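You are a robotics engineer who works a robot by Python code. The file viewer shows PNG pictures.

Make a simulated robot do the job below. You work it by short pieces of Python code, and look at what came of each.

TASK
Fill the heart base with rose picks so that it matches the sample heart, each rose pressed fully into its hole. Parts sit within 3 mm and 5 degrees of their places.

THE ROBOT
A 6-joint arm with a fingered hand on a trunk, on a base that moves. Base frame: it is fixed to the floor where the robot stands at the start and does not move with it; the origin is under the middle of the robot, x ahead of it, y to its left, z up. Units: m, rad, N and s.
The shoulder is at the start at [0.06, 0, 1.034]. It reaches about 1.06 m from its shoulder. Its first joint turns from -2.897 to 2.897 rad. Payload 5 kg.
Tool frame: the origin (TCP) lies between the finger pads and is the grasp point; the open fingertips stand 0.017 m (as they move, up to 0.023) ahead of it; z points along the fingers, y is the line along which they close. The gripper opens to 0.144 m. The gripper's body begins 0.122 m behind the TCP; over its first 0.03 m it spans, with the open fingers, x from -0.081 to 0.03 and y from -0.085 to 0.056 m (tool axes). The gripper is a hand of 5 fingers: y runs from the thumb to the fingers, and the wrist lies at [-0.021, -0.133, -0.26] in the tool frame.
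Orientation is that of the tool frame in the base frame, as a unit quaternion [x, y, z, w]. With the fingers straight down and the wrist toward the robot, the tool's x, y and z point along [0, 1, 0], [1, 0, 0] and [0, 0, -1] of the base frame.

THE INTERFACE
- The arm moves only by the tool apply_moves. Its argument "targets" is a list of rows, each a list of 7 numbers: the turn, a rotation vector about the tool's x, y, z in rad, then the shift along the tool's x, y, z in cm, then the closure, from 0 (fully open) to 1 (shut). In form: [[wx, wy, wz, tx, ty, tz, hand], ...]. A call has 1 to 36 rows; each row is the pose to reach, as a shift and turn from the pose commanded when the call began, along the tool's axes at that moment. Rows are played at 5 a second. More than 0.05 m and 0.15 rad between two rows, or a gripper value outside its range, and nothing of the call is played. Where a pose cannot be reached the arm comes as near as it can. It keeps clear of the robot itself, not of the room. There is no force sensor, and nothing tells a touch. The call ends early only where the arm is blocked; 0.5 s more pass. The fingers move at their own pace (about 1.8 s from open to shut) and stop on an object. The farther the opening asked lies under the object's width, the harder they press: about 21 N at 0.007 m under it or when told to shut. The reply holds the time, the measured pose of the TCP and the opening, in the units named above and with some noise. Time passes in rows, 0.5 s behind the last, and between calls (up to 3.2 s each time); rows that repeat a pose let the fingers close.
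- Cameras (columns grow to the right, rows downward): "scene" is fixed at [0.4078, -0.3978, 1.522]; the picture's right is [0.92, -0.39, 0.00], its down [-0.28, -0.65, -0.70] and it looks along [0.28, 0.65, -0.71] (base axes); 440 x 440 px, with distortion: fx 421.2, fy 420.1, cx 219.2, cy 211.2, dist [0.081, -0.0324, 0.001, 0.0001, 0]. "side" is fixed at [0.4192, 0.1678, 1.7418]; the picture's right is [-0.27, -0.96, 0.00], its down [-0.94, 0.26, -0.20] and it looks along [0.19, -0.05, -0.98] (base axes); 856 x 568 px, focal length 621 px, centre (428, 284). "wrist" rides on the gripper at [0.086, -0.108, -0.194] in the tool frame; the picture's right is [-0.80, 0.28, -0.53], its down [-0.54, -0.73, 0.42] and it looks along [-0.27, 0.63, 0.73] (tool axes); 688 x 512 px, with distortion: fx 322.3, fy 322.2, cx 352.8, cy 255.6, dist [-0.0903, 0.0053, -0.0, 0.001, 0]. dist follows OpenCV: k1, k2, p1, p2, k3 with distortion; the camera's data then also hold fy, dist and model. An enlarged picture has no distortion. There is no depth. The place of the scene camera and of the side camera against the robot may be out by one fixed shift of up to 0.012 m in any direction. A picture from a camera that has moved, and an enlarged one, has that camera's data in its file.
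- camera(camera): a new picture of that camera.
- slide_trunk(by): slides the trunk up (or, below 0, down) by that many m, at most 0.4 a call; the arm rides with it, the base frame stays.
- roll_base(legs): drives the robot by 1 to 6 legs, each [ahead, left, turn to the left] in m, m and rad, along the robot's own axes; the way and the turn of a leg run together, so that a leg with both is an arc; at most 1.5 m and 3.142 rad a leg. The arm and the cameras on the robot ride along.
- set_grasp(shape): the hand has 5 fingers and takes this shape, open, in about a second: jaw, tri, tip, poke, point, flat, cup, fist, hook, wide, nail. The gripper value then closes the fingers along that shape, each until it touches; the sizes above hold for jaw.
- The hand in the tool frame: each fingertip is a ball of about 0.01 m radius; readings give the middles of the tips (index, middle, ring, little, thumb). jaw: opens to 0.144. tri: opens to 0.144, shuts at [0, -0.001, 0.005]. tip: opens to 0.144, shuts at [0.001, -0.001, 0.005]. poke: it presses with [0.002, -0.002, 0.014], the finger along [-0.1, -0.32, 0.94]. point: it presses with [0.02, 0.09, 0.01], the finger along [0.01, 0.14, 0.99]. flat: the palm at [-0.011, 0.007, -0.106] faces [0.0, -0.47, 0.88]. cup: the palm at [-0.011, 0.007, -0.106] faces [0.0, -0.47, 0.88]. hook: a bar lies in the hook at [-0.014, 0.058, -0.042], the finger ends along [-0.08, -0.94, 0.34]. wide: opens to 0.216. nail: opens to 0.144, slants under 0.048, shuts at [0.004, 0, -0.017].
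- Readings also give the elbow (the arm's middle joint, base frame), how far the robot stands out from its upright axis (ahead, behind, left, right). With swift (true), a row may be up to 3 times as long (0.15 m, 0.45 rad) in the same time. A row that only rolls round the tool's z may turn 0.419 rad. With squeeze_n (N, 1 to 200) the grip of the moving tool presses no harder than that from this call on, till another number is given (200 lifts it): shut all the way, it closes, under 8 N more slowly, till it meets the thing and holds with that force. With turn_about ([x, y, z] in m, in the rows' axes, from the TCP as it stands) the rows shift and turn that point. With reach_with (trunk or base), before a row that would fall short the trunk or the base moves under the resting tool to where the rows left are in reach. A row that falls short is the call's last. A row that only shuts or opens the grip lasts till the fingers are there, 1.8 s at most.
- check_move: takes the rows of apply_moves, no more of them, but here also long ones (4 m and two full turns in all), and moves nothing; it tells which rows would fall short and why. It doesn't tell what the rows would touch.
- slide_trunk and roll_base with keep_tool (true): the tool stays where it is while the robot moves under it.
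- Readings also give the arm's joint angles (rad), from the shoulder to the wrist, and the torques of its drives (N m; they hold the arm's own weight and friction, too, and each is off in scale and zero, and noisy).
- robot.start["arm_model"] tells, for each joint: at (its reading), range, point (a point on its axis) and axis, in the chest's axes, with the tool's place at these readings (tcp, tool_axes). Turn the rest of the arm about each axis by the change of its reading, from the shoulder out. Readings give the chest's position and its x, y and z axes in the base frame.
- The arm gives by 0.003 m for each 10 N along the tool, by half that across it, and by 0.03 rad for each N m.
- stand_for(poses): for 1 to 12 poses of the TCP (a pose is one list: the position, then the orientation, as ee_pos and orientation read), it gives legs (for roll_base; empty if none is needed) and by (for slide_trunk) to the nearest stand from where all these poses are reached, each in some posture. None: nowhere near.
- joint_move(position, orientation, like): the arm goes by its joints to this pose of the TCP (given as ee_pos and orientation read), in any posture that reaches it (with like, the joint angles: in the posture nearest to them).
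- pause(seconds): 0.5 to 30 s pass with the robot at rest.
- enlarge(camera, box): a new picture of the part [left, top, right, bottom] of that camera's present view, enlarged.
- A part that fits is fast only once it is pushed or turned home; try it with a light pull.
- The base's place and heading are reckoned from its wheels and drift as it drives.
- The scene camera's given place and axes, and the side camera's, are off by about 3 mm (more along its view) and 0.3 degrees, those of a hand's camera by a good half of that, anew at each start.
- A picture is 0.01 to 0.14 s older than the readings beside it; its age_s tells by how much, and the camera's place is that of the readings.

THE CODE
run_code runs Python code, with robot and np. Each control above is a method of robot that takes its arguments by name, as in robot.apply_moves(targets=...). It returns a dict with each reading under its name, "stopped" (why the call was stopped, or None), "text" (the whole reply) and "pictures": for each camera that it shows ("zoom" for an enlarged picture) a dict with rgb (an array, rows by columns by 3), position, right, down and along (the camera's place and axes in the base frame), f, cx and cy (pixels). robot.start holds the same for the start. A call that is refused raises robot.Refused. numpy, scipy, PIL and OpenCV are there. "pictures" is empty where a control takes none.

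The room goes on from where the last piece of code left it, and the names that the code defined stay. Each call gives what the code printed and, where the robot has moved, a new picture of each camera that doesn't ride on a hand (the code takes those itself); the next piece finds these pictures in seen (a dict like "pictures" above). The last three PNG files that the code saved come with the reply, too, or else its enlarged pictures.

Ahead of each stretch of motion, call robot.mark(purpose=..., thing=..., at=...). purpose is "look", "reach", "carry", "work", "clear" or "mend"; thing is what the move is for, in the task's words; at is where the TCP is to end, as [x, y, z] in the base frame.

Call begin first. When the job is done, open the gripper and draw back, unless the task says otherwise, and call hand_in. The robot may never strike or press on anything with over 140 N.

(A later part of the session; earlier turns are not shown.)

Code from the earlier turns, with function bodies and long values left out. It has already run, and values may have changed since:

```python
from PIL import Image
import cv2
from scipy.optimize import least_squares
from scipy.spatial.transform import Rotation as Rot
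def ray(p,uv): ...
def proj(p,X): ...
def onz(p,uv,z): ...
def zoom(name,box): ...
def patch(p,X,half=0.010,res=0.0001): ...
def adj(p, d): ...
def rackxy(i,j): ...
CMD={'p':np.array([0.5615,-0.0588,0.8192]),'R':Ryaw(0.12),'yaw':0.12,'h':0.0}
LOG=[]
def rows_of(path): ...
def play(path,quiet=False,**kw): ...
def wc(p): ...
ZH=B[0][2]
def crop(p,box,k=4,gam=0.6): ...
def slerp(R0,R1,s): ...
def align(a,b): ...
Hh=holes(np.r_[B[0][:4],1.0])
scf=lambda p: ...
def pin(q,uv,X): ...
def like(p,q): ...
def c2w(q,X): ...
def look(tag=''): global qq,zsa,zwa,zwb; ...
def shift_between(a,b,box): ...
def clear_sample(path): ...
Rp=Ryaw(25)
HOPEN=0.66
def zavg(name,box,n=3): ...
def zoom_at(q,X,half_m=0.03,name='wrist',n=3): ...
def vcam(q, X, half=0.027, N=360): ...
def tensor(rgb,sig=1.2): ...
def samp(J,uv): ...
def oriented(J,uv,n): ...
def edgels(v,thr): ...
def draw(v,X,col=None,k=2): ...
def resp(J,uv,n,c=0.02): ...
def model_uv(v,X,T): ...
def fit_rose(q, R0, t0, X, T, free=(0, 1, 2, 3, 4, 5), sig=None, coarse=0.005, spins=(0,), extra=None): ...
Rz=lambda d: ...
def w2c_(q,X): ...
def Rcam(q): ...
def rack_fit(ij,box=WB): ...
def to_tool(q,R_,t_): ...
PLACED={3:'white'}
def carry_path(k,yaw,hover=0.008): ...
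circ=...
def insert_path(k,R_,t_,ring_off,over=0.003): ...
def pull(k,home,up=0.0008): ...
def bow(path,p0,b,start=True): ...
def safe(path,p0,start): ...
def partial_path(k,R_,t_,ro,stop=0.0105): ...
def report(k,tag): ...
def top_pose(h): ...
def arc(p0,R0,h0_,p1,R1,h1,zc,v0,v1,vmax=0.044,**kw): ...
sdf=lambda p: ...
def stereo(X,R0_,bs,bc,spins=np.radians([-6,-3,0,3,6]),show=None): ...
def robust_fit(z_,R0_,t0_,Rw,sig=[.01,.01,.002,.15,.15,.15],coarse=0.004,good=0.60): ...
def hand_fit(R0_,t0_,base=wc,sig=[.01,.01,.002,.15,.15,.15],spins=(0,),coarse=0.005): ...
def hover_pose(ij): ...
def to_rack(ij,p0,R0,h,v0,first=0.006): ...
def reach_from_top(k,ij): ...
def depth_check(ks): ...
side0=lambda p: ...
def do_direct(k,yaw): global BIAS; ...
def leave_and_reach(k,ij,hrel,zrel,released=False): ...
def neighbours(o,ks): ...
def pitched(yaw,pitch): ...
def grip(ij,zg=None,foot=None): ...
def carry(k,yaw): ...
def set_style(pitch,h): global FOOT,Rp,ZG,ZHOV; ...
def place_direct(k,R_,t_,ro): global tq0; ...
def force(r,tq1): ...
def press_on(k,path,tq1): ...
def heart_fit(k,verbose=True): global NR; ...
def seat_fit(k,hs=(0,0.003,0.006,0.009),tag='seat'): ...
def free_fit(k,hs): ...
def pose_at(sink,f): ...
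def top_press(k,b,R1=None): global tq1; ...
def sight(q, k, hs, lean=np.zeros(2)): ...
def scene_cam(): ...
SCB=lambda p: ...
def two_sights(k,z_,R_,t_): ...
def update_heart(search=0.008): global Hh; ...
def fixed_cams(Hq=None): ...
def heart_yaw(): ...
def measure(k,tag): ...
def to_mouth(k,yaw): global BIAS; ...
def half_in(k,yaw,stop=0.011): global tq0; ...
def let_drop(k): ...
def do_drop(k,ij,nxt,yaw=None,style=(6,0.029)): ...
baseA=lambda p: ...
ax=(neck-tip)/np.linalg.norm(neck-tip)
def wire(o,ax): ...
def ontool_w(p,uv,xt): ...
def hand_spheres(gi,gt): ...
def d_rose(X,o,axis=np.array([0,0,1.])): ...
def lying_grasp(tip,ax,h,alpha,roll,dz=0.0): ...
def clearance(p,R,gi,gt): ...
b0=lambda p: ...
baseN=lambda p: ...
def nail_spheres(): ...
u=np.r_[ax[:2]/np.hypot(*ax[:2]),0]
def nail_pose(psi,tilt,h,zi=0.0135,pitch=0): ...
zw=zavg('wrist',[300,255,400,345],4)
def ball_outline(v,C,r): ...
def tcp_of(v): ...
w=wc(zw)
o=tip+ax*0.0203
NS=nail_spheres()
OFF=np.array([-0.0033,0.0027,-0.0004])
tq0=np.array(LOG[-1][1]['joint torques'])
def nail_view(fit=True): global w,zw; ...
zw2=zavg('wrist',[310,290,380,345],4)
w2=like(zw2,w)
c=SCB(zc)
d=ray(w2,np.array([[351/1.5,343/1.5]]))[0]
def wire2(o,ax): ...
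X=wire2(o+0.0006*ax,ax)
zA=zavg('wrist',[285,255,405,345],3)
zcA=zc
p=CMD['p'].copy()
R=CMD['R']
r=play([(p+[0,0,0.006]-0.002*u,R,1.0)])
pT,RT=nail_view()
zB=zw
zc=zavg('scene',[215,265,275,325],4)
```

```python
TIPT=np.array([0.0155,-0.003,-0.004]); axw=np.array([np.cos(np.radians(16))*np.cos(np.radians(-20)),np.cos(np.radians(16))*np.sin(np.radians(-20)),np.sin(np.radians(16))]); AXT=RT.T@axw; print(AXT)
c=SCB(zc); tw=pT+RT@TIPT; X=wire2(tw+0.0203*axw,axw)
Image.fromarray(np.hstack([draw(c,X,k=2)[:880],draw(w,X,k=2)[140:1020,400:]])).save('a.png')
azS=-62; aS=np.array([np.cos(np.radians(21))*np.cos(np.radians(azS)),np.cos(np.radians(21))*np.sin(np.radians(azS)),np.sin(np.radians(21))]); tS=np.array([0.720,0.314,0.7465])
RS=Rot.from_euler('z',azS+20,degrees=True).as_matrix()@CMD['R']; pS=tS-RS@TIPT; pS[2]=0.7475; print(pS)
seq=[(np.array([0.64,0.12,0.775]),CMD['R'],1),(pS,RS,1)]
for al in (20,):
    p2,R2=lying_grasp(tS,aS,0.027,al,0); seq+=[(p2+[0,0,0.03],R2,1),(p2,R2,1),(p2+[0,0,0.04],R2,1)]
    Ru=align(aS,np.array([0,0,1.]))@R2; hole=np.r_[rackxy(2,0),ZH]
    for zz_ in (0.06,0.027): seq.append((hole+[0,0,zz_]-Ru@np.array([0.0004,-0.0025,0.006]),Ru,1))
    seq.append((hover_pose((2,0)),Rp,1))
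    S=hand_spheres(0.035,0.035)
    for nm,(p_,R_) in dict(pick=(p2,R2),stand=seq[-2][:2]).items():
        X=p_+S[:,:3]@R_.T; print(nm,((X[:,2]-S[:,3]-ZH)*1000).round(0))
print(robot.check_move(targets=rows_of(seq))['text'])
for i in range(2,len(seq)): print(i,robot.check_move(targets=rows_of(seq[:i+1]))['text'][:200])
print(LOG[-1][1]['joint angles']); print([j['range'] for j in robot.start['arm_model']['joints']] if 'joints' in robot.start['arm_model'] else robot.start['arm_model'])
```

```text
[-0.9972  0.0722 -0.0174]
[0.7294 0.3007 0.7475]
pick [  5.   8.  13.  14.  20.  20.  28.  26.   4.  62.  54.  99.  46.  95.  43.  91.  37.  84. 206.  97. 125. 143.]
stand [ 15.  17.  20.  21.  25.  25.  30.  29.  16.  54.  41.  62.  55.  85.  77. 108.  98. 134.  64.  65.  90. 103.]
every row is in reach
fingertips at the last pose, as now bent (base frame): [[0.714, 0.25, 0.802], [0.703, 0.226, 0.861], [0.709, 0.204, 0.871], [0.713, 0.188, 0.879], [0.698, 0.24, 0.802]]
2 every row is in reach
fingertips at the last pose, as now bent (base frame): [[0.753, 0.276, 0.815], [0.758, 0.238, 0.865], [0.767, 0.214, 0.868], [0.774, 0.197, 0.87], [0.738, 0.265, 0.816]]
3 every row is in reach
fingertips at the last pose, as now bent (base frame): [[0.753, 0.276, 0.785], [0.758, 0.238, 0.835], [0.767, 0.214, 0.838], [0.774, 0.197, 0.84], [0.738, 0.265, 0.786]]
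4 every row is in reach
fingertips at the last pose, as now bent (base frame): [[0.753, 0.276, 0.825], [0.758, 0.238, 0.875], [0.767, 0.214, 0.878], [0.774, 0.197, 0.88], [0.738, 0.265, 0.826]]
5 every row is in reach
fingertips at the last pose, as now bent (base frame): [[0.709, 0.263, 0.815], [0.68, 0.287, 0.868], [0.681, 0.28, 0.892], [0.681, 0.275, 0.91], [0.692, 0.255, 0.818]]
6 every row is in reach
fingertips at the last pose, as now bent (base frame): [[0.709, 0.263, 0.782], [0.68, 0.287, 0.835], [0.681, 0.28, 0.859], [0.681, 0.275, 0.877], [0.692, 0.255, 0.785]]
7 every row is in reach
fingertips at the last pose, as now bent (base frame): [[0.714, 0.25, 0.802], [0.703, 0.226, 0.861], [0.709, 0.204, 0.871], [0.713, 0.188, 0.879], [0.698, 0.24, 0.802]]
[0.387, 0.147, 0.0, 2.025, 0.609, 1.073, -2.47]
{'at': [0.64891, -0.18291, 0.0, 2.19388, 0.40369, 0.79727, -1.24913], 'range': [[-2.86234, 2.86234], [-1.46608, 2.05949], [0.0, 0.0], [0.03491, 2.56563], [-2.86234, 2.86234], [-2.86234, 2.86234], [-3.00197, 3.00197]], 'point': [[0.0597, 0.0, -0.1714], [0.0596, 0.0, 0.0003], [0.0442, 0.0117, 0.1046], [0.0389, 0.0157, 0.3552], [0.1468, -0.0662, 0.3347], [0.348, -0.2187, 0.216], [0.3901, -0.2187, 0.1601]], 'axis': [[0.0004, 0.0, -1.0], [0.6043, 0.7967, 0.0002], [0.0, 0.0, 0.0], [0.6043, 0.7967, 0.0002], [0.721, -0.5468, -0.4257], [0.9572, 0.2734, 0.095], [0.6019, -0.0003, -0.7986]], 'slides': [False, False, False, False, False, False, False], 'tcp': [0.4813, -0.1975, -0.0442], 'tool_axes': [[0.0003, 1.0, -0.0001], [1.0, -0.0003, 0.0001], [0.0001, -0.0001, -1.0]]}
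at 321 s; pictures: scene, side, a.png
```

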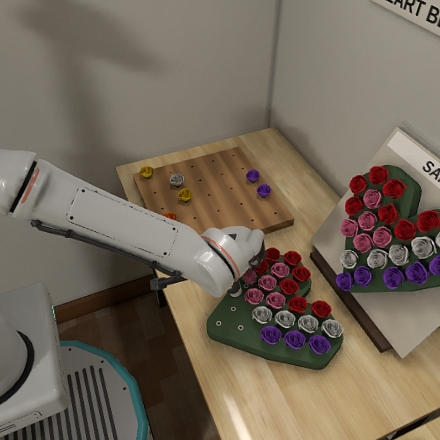

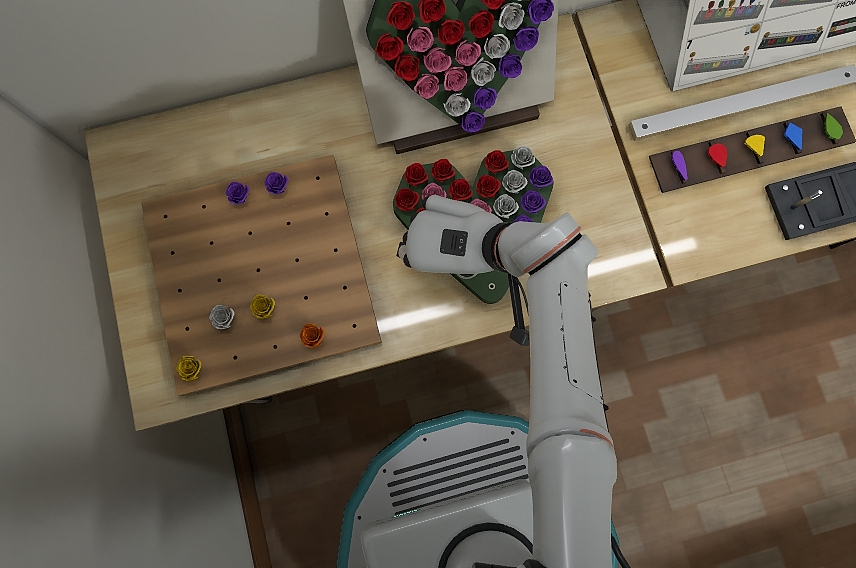

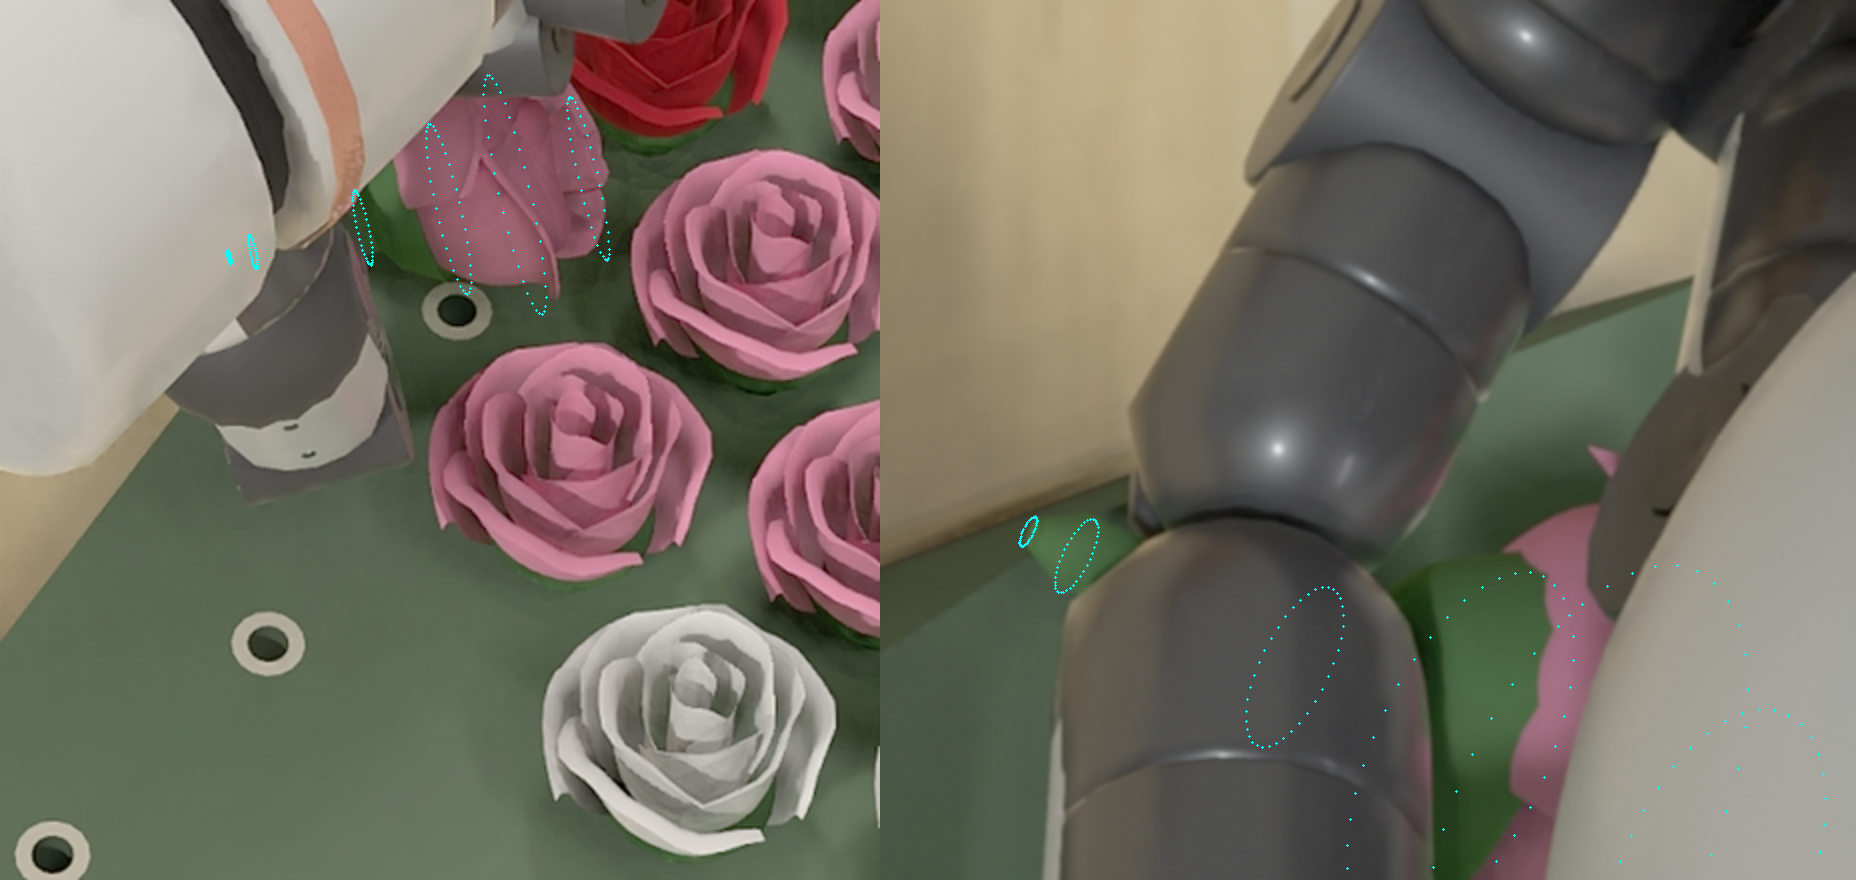

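```python
el,az_=np.radians(17.5),np.radians(-19); axw=np.array([np.cos(el)*np.cos(az_),np.cos(el)*np.sin(az_),np.sin(el)]); AXT=RT.T@axw
p0=CMD['p'].copy(); R0=CMD['R']; RS=Rot.from_euler('z',-43,degrees=True).as_matrix()@R0; pS=tS-RS@TIPT-OFF; pS[2]=0.7475
way=[((0.651,0.083,0.763),0),((0.643,0.094,0.773),0.02),((0.639,0.116,0.781),0.12),((0.644,0.146,0.783),0.27),((0.657,0.178,0.782),0.44),((0.675,0.209,0.780),0.60),((0.694,0.239,0.777),0.75),((0.712,0.266,0.772),0.88),((0.725,0.286,0.765),0.97),((pS[0]-0.002,pS[1]-0.003,0.757),1),((pS[0],pS[1],0.752),1)]
path=[(np.array(p),slerp(R0,RS,f),1.0) for p,f in way]
obst={k:Hh[k] for k in PLACED}; obst.update({ij:np.r_[rackxy(*ij),ZH] for ij in [(4,2),(4,1),(1,3),(0,4),(1,2),(0,1)]})
for p,R,_ in [(p0,R0,1)]+path:
    X=p+OFF+NS[:,:3]@R.T; a_=R@AXT; Y=wire(p+OFF+R@TIPT+0.0203*a_,a_)
    dh={k:(d_rose(X,P_)-NS[:,3]).min() for k,P_ in obst.items()}; dr={k:d_rose(Y,P_).min() for k,P_ in obst.items()}
    print(p.round(3),'hand',min(dh,key=dh.get),round(min(dh.values())*1000,1),'rose',min(dr,key=dr.get),round(min(dr.values())*1000,1),'low',round((Y[:,2].min()-ZH)*1000,1))
t=robot.check_move(targets=rows_of(path))['text']; print(t); assert t.startswith('every')
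robot.mark(purpose='mend',thing='pink rose pick',at=list(map(float,pS)))
r=play(path)
pT,RT=nail_view(False)
zs=zavg('side',[240,180,360,290],3); zc=zavg('scene',[195,150,285,240],3)
tw=pT+RT@TIPT; a_=RT@AXT; X=wire2(tw+0.0203*a_,a_)
Image.fromarray(np.hstack([draw(SCB(zc),X,k=2),draw(w,X,k=2)[140:1020,400:]])).save('a.png')
```

```text
[0.657 0.08  0.756] hand 16 8.4 rose 10 0.1 low 5.6
[0.651 0.083 0.763] hand 16 15.6 rose 10 4.0 low 12.4
[0.643 0.094 0.773] hand 16 30.3 rose 10 11.7 low 22.4
[0.639 0.116 0.781] hand 16 50.6 rose 10 20.7 low 30.5
[0.644 0.146 0.783] hand 10 63.6 rose 10 31.6 low 32.5
[0.657 0.178 0.782] hand 4 75.2 rose 10 47.3 low 31.4
[0.675 0.209 0.78 ] hand 4 83.3 rose 10 68.3 low 29.4
[0.694 0.239 0.777] hand (0, 1) 82.3 rose 4 86.5 low 26.5
[0.712 0.266 0.772] hand (4, 1) 64.9 rose (1, 2) 91.4 low 21.4
[0.725 0.286 0.765] hand (4, 1) 49.7 rose (4, 1) 75.4 low 14.5
[0.73  0.295 0.757] hand (4, 1) 44.0 rose (4, 1) 67.6 low 6.5
[0.732 0.298 0.752] hand (4, 1) 42.4 rose (4, 1) 64.7 low 1.5
every row is in reach
fingertips at the last pose, as now bent (base frame): [[0.738, 0.308, 0.766], [0.723, 0.301, 0.827], [0.728, 0.282, 0.844], [0.731, 0.269, 0.856], [0.721, 0.3, 0.767]]
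t=324.0 cmd=[0.7324 0.2978 0.752 ] err=[ 0.8 -1.4  0.1] rot=[ 1.   2.7 -1.4] gap=0.0 idx=[0.0047, 0.0092, -0.0161] th=[0.0027, -0.0107, -0.0184] stop=None
TCP by camera [0.7305 0.296  0.7527] off [-2.  -1.8  0.7] rot [ 1.4 -1.8  1.6]
index height 20.6 h 6.5 lat 239.8 d 10.5
thumb height 23.8 h -4.3 lat 227.1 d 18.1
at 324 s; pictures: scene, side, a.png
```

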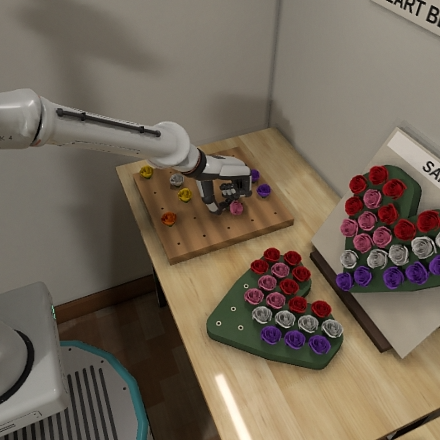

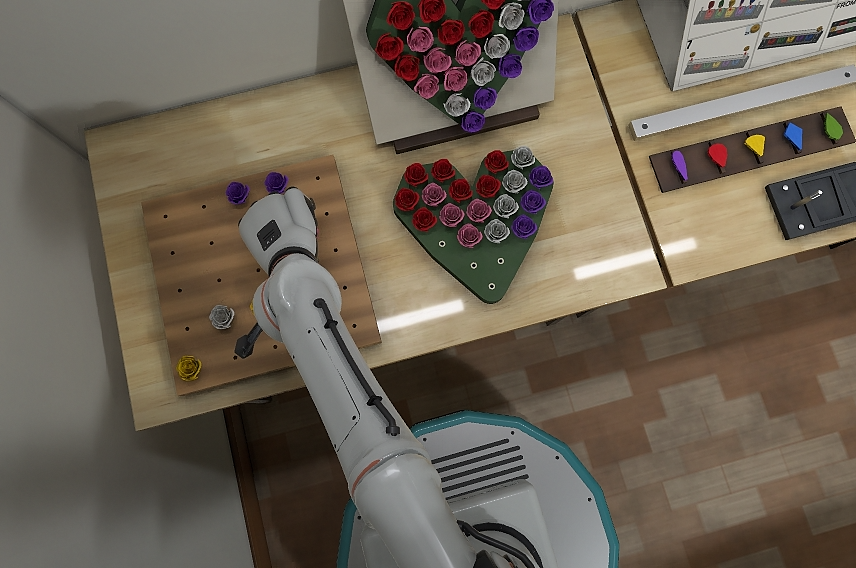

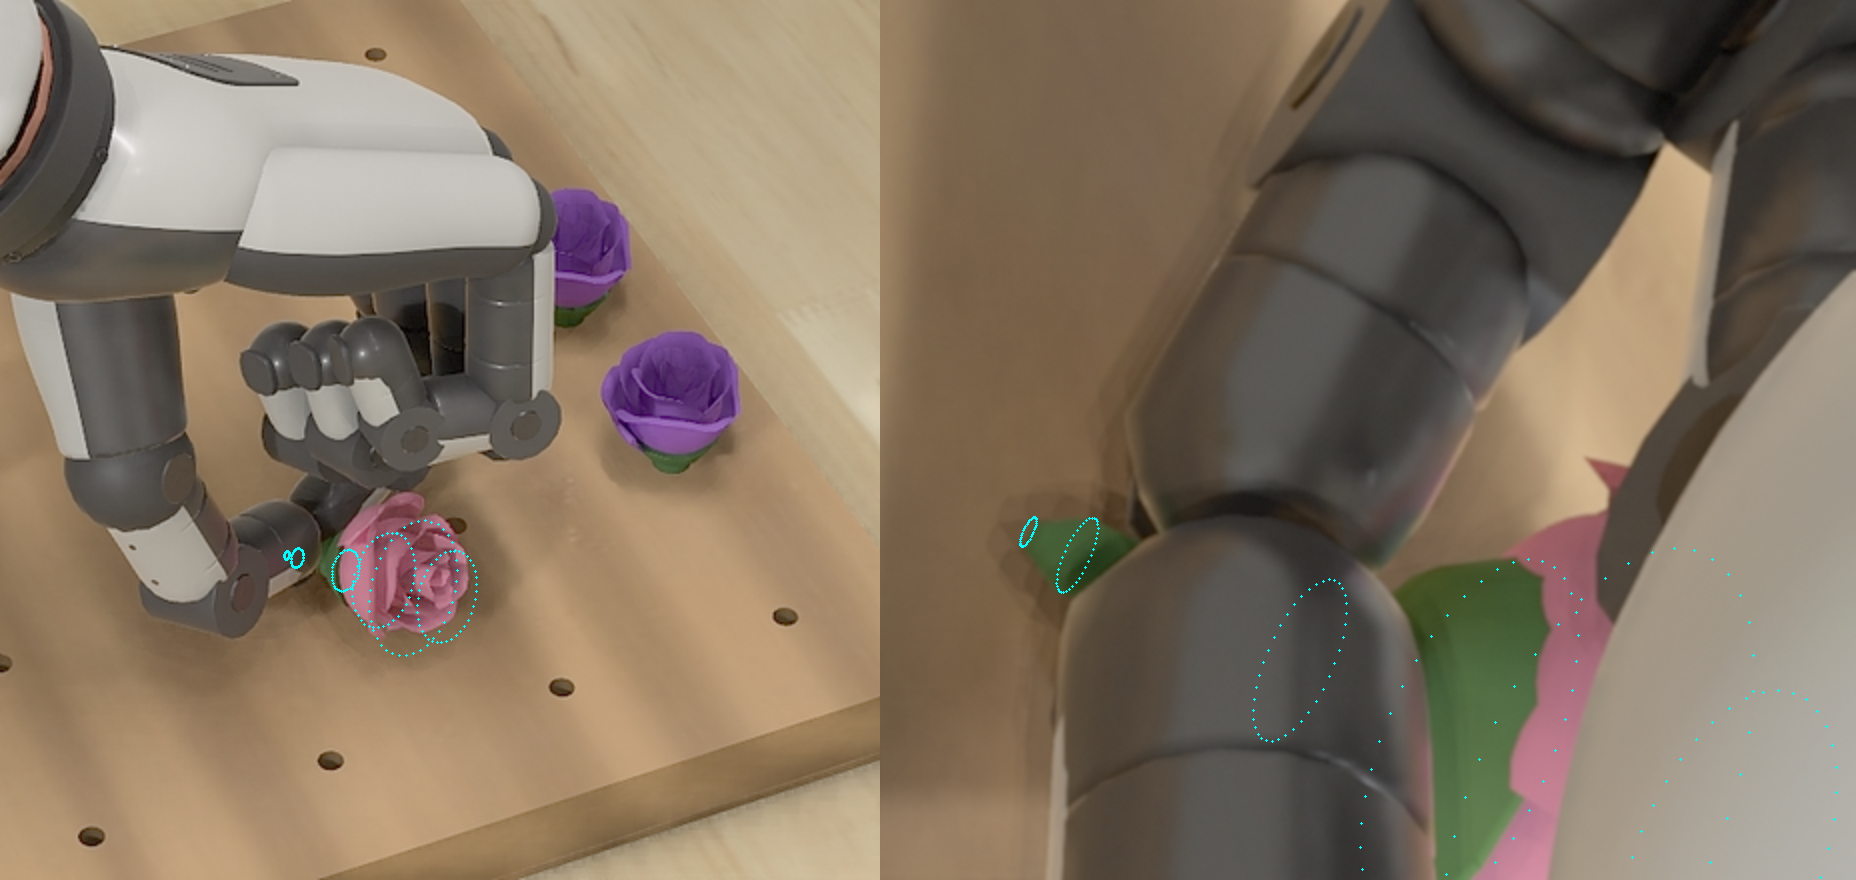

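```python
tq0=np.array(LOG[-1][1]['joint torques']); p=CMD['p'].copy(); R=CMD['R']; p[2]=0.7463
r=play([(p+[0,0,0.002],R,1.0),(p,R,1.0),(p,R,0.95),(p,R,0.86)]); print('load',force(r,tq0))
pT,RT=nail_view(False); zc=zavg('scene',[205,175,265,235],3)
Image.fromarray(np.hstack([crop(zc,[0,0,440,440],k=2),crop(zw,[100,40,688,480],k=2)])).save('a.png')
```

```text
t=325.9 cmd=[0.7324 0.2978 0.7463] err=[-0.6 -2.1  0.3] rot=[ 1.   2.7 -1.4] gap=0.0184 idx=[0.0032, 0.02, -0.0156] th=[0.0033, -0.0206, -0.0182] stop=None
load 0.7988910785263559
TCP by camera [0.7301 0.2949 0.7469] off [-2.4 -2.9  0.6] rot [-1.2 -2.3  1.8]
index height 15.1 h 13.0 lat 244.7 d 2.1
thumb height 17.4 h -13.9 lat 219.8 d 14.9
at 326 s; pictures: scene, side
```

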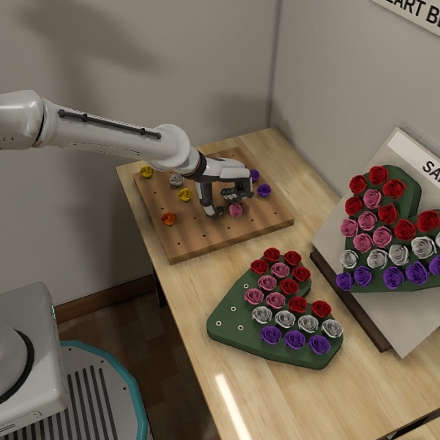

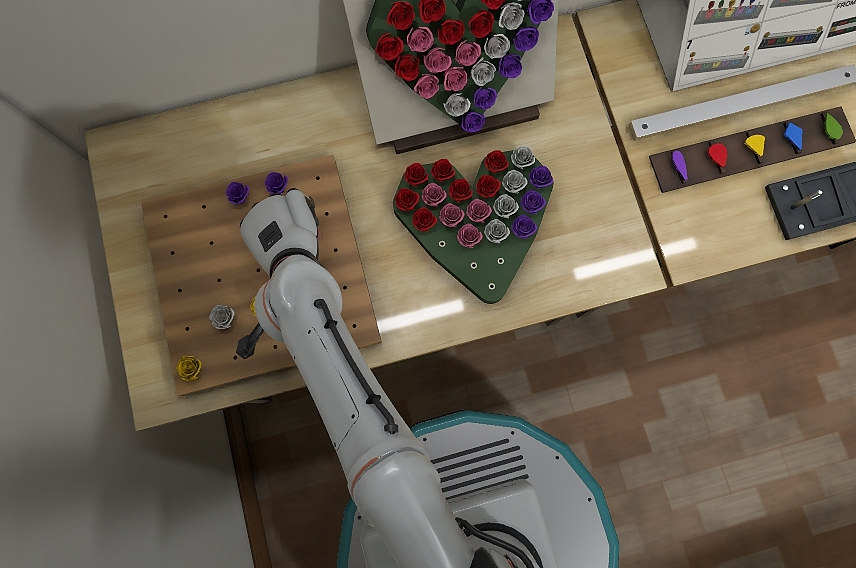

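```python
zc2=zavg('scene',[205,175,265,235],3); zw2=zavg('wrist',[285,255,405,345],3)
Image.fromarray(np.vstack([np.hstack([crop(zc,[0,0,440,440],k=1.5),crop(zw,[100,40,688,480],k=1.5)]),np.hstack([crop(zc2,[0,0,440,440],k=1.5),crop(zw2,[100,40,688,480],k=1.5)])])).save('b.png')
```

```text
at 326 s; pictures: b.png
```

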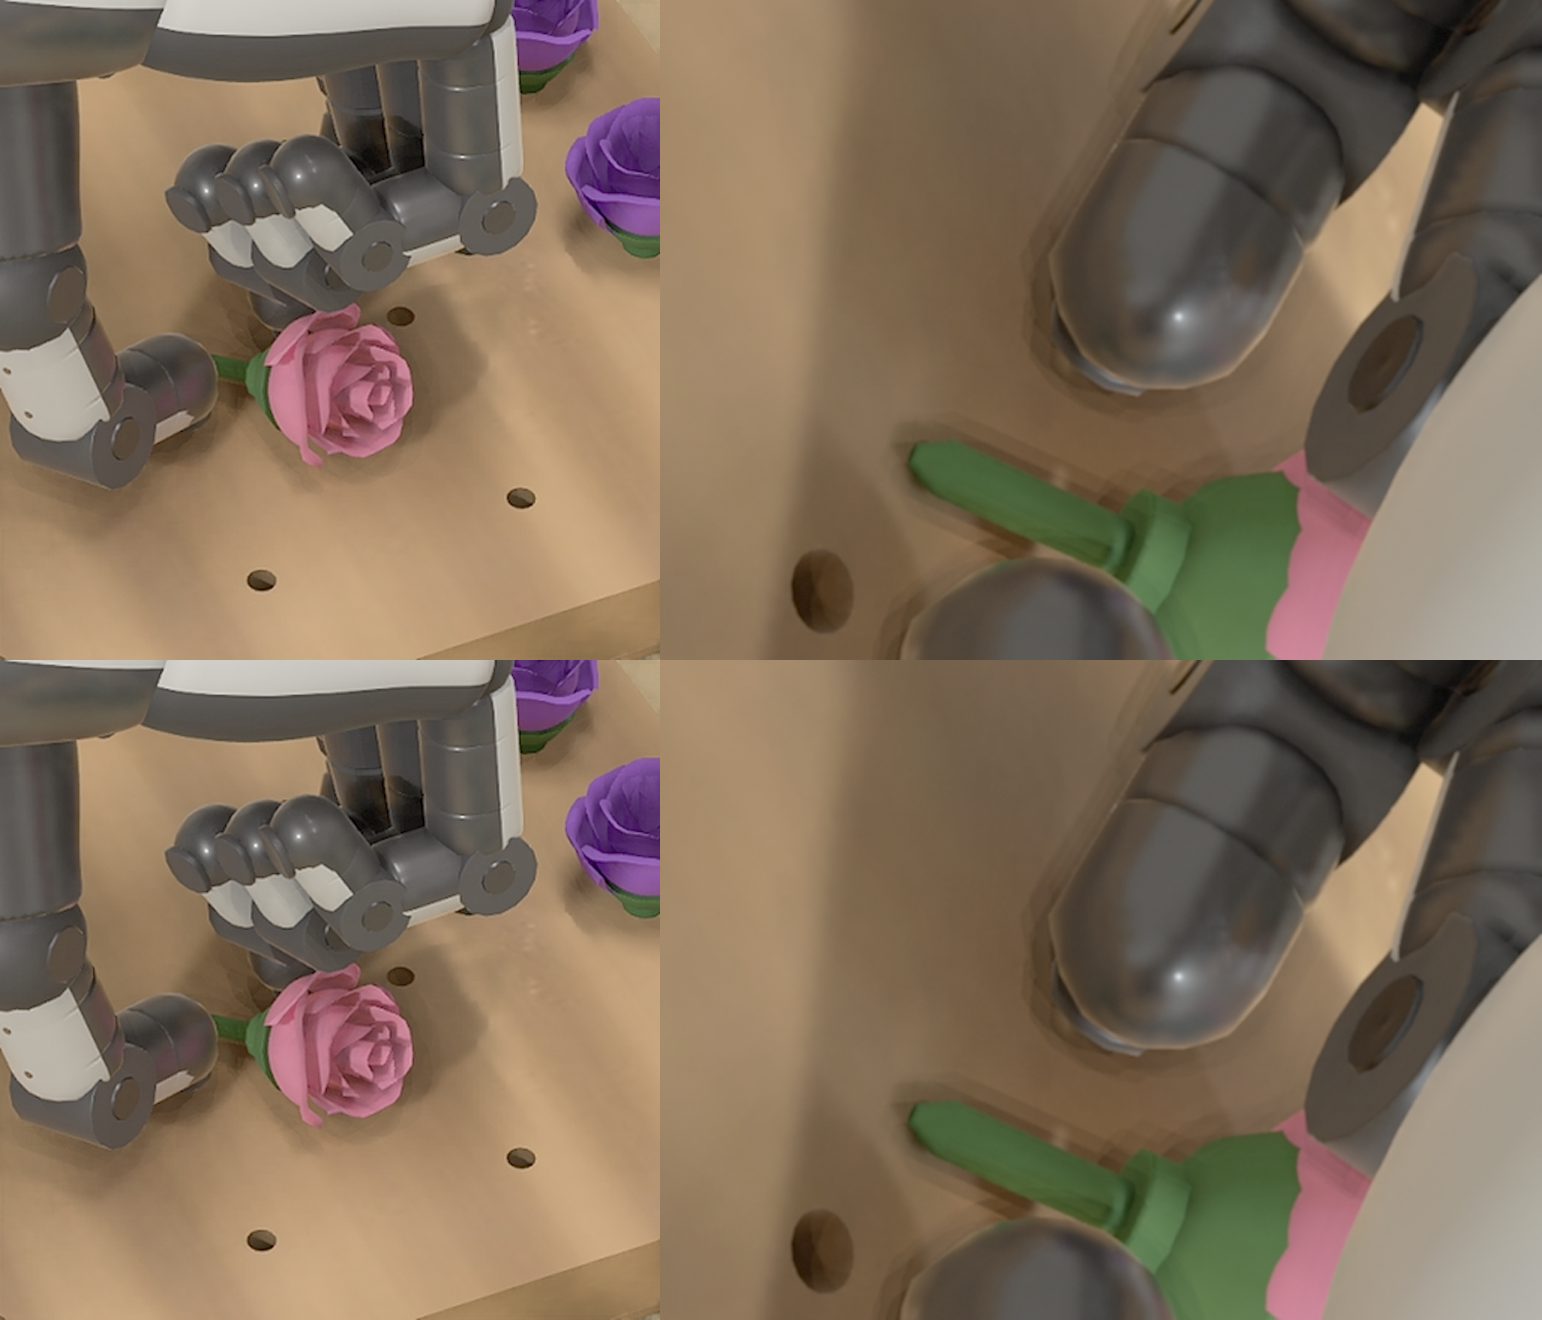

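```python
def find_hole(p,X,search=0.008,res=0.0001):
    n=55; g_=np.arange(-n,n+1)*res; rr=np.hypot(*np.meshgrid(g_,g_)); t=np.clip((rr-0.0034)/0.0003,-1,1).astype(np.float32)
    im,g=patch(p,X,n*res+search,res); G=np.log(im.astype(np.float32).mean(axis=2)+8)
    s=cv2.matchTemplate(G,t,cv2.TM_CCOEFF_NORMED); i,j=np.unravel_index(np.argmax(s),s.shape)
    Y=np.array([X[0]+g[i+n],X[1]+g[j+n],X[2]]); return proj(p,Y)[0],float(s[i,j]),Y
RH={(i,j):np.r_[rackxy(i,j),ZH] for i in range(5) for j in range(5)}
def rack_pnp(pics,base,verbose=True,skip=()):
    obs=[]
    for p in pics:
        q=base(p); h_,w_=np.asarray(p['rgb']).shape[:2]
        for ij,X in RH.items():
            if ij in skip or (X-q['position'])@q['along']<0.05: continue
            uv=proj(q,X)[0]
            if not(12<uv[0]<w_-12 and 12<uv[1]<h_-12): continue
            u_,s_,Y=find_hole(q,X)
            if s_>0.85: obs.append((p,ij,u_))
    def f(d): return np.concatenate([(proj(adj(base(p),d),RH[ij])[0]-u_)/0.5 for p,ij,u_ in obs]+[d[:3]/0.004,d[3:]/0.006])
    s=least_squares(f,np.zeros(6),x_scale=0.001,loss='soft_l1',f_scale=2)
    if verbose: print('rack pnp',sorted(set(ij for _,ij,_ in obs)),(s.x*1000).round(1),'rms px',(0.5*np.sqrt(np.mean(s.fun[:-6]**2))).round(2))
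    return s.x
pics=[zoom('wrist',[0,200,350,512]),zoom('wrist',[100,150,400,400]),zoom('wrist',[0,60,350,320])]
d=rack_pnp(pics,wc); w=adj(wc(zw2),d); pT,RT=tcp_of(w); print('TCP',pT.round(4),((pT-CMD['p'])*1000).round(1),(Rot.from_matrix(RT@CMD['R'].T).as_rotvec()*1000).round(1))
def lying(w,uv_tip,uv_col):
    t_=onz(w,np.array([uv_tip]),0.7465)[0]; c_=onz(w,np.array([uv_col]),0.7465+0.361*0.0203)[0]
    a=c_-t_; print('length',round(np.linalg.norm(a)*1000,1),'az',round(np.degrees(np.arctan2(a[1],a[0])),1)); az=np.arctan2(a[1],a[0])
    return t_,np.array([0.9326*np.cos(az),0.9326*np.sin(az),0.361])
tL,aL=lying(w,(271.3,343.3),(404,401)); print(tL,aL)
X=wire2(tL+0.0203*aL,aL); dsc=rack_pnp([zavg('scene',[150,170,300,265],2)],SCB); SCR=lambda p:adj(SCB(p),dsc)
Image.fromarray(np.hstack([draw(SCR(zc2),X,k=2),draw(w,X,k=2)[140:1020,400:]])).save('a.png')
```

```text
rack pnp [(0, 2), (1, 0), (1, 1), (1, 4), (2, 1), (2, 2), (2, 3), (2, 4), (3, 2), (3, 3), (3, 4), (4, 3), (4, 4)] [-0.5 -0.6 -1.1  4.3  2.9  2.9] rms px 0.22
TCP [0.732  0.2966 0.7471] [-0.4 -1.2  0.8] [ 1.9 -3.3  1.1]
length 18.9 az -62.7
[0.7222 0.3094 0.7465] [ 0.4276 -0.8288  0.361 ]
rack pnp [(0, 0), (0, 2), (0, 3), (1, 0), (1, 1), (1, 4), (2, 0), (3, 0), (3, 1), (4, 0), (4, 4)] [-1.2 -1.4 -1.3 -2.1  4.1 -1.4] rms px 0.08
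at 326 s; pictures: a.png
```

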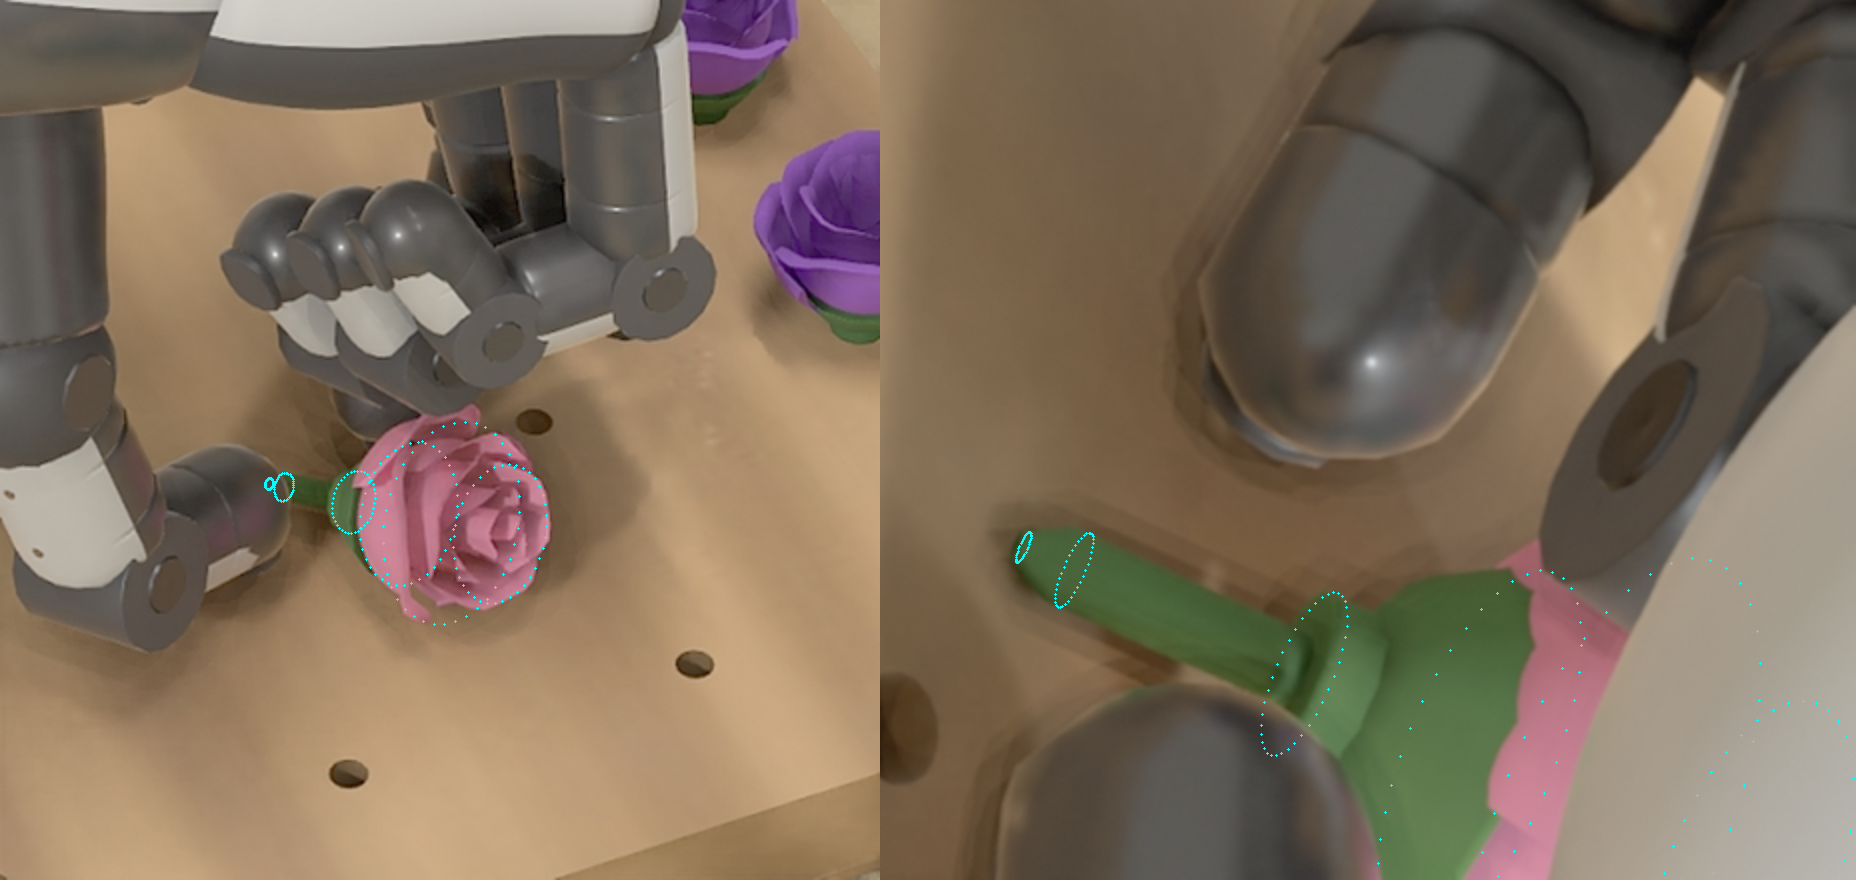

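```python
OFFR=np.array([-0.0005,-0.0008,0.0006])
p2,R2=lying_grasp(tL,aL,0.027,20,0,dz=0.0003); p2c=p2-OFFR; print(p2c)
p0=CMD['p'].copy(); R0=CMD['R']; top=p2c+[0,0,0.046]
path=[(p0+[0,0,0.012],R0,0.86)]+[(np.r_[p0[:2]+f*(top-p0)[:2],z],slerp(R0,R2,g),0.86) for f,g,z in [(0.05,0.2,0.779),(0.3,0.4,0.797),(0.6,0.6,0.808),(0.87,0.8,0.813),(1,1,top[2])]]
oL=tL+0.0203*aL
for p,R,_ in path:
    X=p+NS[:,:3]@R.T; print(p.round(3),round(float((d_rose(X,oL,aL)-NS[:,3]).min())*1000,1),round(float((d_rose(X,RH[(4,1)])-NS[:,3]).min())*1000,1))
t=robot.check_move(targets=rows_of(path))['text']; assert t.startswith('every'),t
robot.mark(purpose='mend',thing='pink rose pick',at=list(map(float,p2c)))
r=play(path)
r=robot.set_grasp(shape='tip'); CMD['h']=0; print(r['finger_gap'],r['fingertips'],r['stopped'])
path=[(p2c+[0,0,z],R2,HOPEN) for z in (0.044,0.040,0.035,0.029,0.022,0.015,0.010)]
r=play(path,squeeze_n=10)
def lying_view():
    global zw,w,zc,pT,RT
    zw=zavg('wrist',[255,265,395,385],3)
    pics=[zoom('wrist',[0,200,350,512]),zoom('wrist',[100,150,400,400]),zoom('wrist',[0,60,350,320])]
    d=rack_pnp(pics,wc); w=adj(wc(zw),d); pT,RT=tcp_of(w); print('TCP',pT.round(4),((pT-CMD['p'])*1000).round(1),(Rot.from_matrix(RT@CMD['R'].T).as_rotvec()*1000).round(1))
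    ft=np.array(LOG[-1][1]['fingertips']); oL=tL+0.0203*aL; nL=np.cross(aL,np.cross([0,0,1.],aL)); nL/=np.linalg.norm(nL)
    for nm,c_ in (('index',ft[0]),('thumb',ft[4])):
        W=pT+RT@c_; e=W-oL; print(nm,'height',round((W[2]-ZH)*1000,1),'h',round(e@aL*1000,1),'lat',round(e@np.cross(nL,aL)*1000,1),'d',round(e@nL*1000,1))
    X=wire2(oL,aL); zc=zavg('scene',[205,175,265,235],3)
    Image.fromarray(np.hstack([draw(SCR(zc),X,k=2),draw(w,X,k=2)[100:980,150:1250]])).save('a.png')
lying_view()
```

```text
[0.7462 0.27   0.7688]
[0.732 0.298 0.758] 11.1 39.6
[0.733 0.296 0.779] 20.8 44.9
[0.737 0.289 0.797] 30.6 49.0
[0.741 0.281 0.808] 36.8 53.0
[0.744 0.274 0.813] 39.7 54.9
[0.746 0.27  0.815] 41.2 55.4
t=327.7 cmd=[0.7462 0.27   0.8148] err=[ 1.  -0.5 -1.5] rot=[-0.8  4.8 -2.9] gap=0.0184 idx=[0.0032, 0.02, -0.0156] th=[0.0033, -0.0206, -0.0182] stop=None
0.1348 [[-0.0008, 0.0755, 0.0063], [-0.012, -0.0057, -0.0666], [-0.0342, -0.0098, -0.0784], [-0.0517, -0.012, -0.0885], [0.0014, -0.0798, 0.0049]] None
t=330.5 cmd=[0.7462 0.27   0.7788] err=[ 0.1 -1.7 -0.9] rot=[ 0.2  6.5 -2.7] gap=0.0514 idx=[0.0, 0.0315, 0.0046] th=[0.0001, -0.0389, 0.0041] stop=None
rack pnp [(0, 2), (0, 3), (1, 0), (1, 1), (1, 4), (2, 1), (2, 2), (2, 3), (2, 4), (3, 1), (3, 2), (3, 3), (3, 4), (4, 3), (4, 4)] [ 0.3  1.3 -0.8  2.   1.6  1. ] rms px 0.12
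TCP [0.7458 0.268  0.7783] [-0.4 -2.  -0.5] [-0.9  0.7 -6.3]
index height 28.6 h 32.8 lat 33.5 d 8.9
thumb height 29.2 h 32.6 lat -36.9 d 9.5
at 330 s; pictures: scene, side, a.png
```

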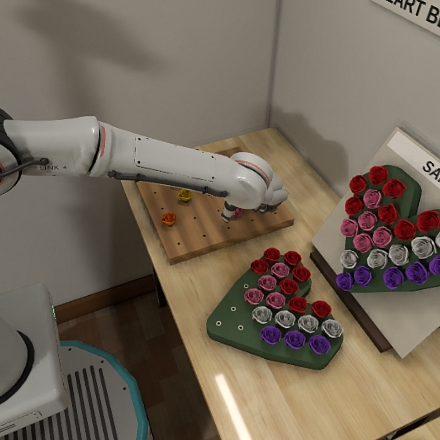

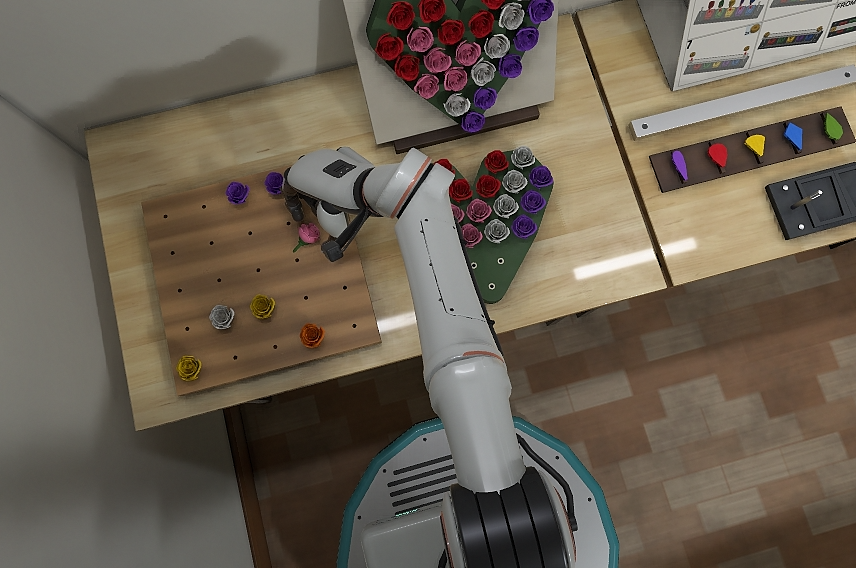

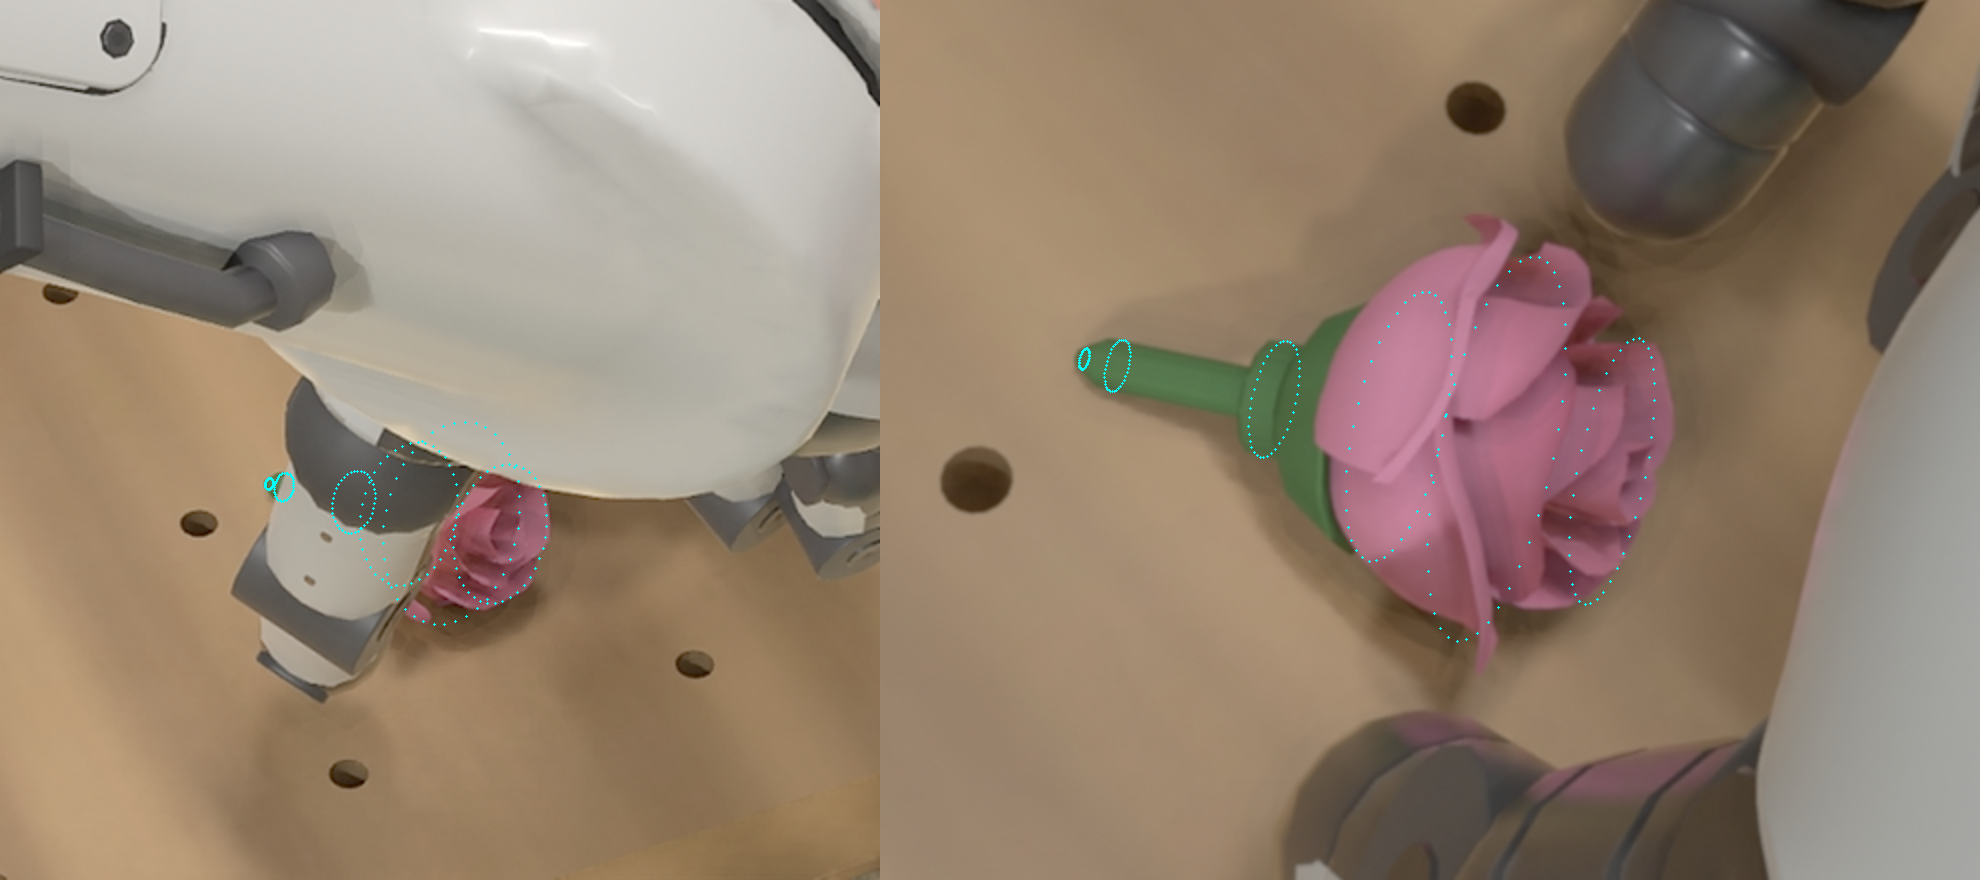

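```python
nL=np.cross(aL,np.cross([0,0,1.],aL)); nL/=np.linalg.norm(nL); lL=np.cross(nL,aL)
dp=-0.0055*aL-0.0080*nL+0.0006*lL; p=CMD['p']+dp; R=CMD['R']; tq0=np.array(LOG[-1][1]['joint torques'])
r=play([(p-0.25*dp,R,HOPEN),(p,R,HOPEN),(p,R,1.0)]); print('load',force(r,tq0))
lying_view(); ft=np.array(r['fingertips']); print('width',np.linalg.norm(ft[0]-ft[4]))
```

```text
t=332.7 cmd=[0.7457 0.2723 0.7693] err=[ 0.4 -1.7 -1.5] rot=[-2.5  5.9 -2.6] gap=0.036 idx=[0.0006, 0.0252, 0.0053] th=[-0.0006, -0.0286, 0.0038] stop=None
load 0.257973553839965
rack pnp [(0, 2), (0, 3), (1, 0), (1, 1), (1, 4), (2, 0), (2, 1), (2, 2), (2, 3), (2, 4), (3, 1), (3, 2), (3, 3), (3, 4), (4, 3), (4, 4)] [-0.8  0.2 -1.2  0.1  3.1  1.3] rms px 0.13
TCP [0.746  0.2698 0.7697] [ 0.2 -2.5  0.4] [-1.6  0.4 -6. ]
index height 19.6 h 27.3 lat 28.2 d 1.3
thumb height 20.6 h 28.9 lat -25.6 d 1.8
width 0.05383428275736568
at 333 s; pictures: scene, side, a.png
```

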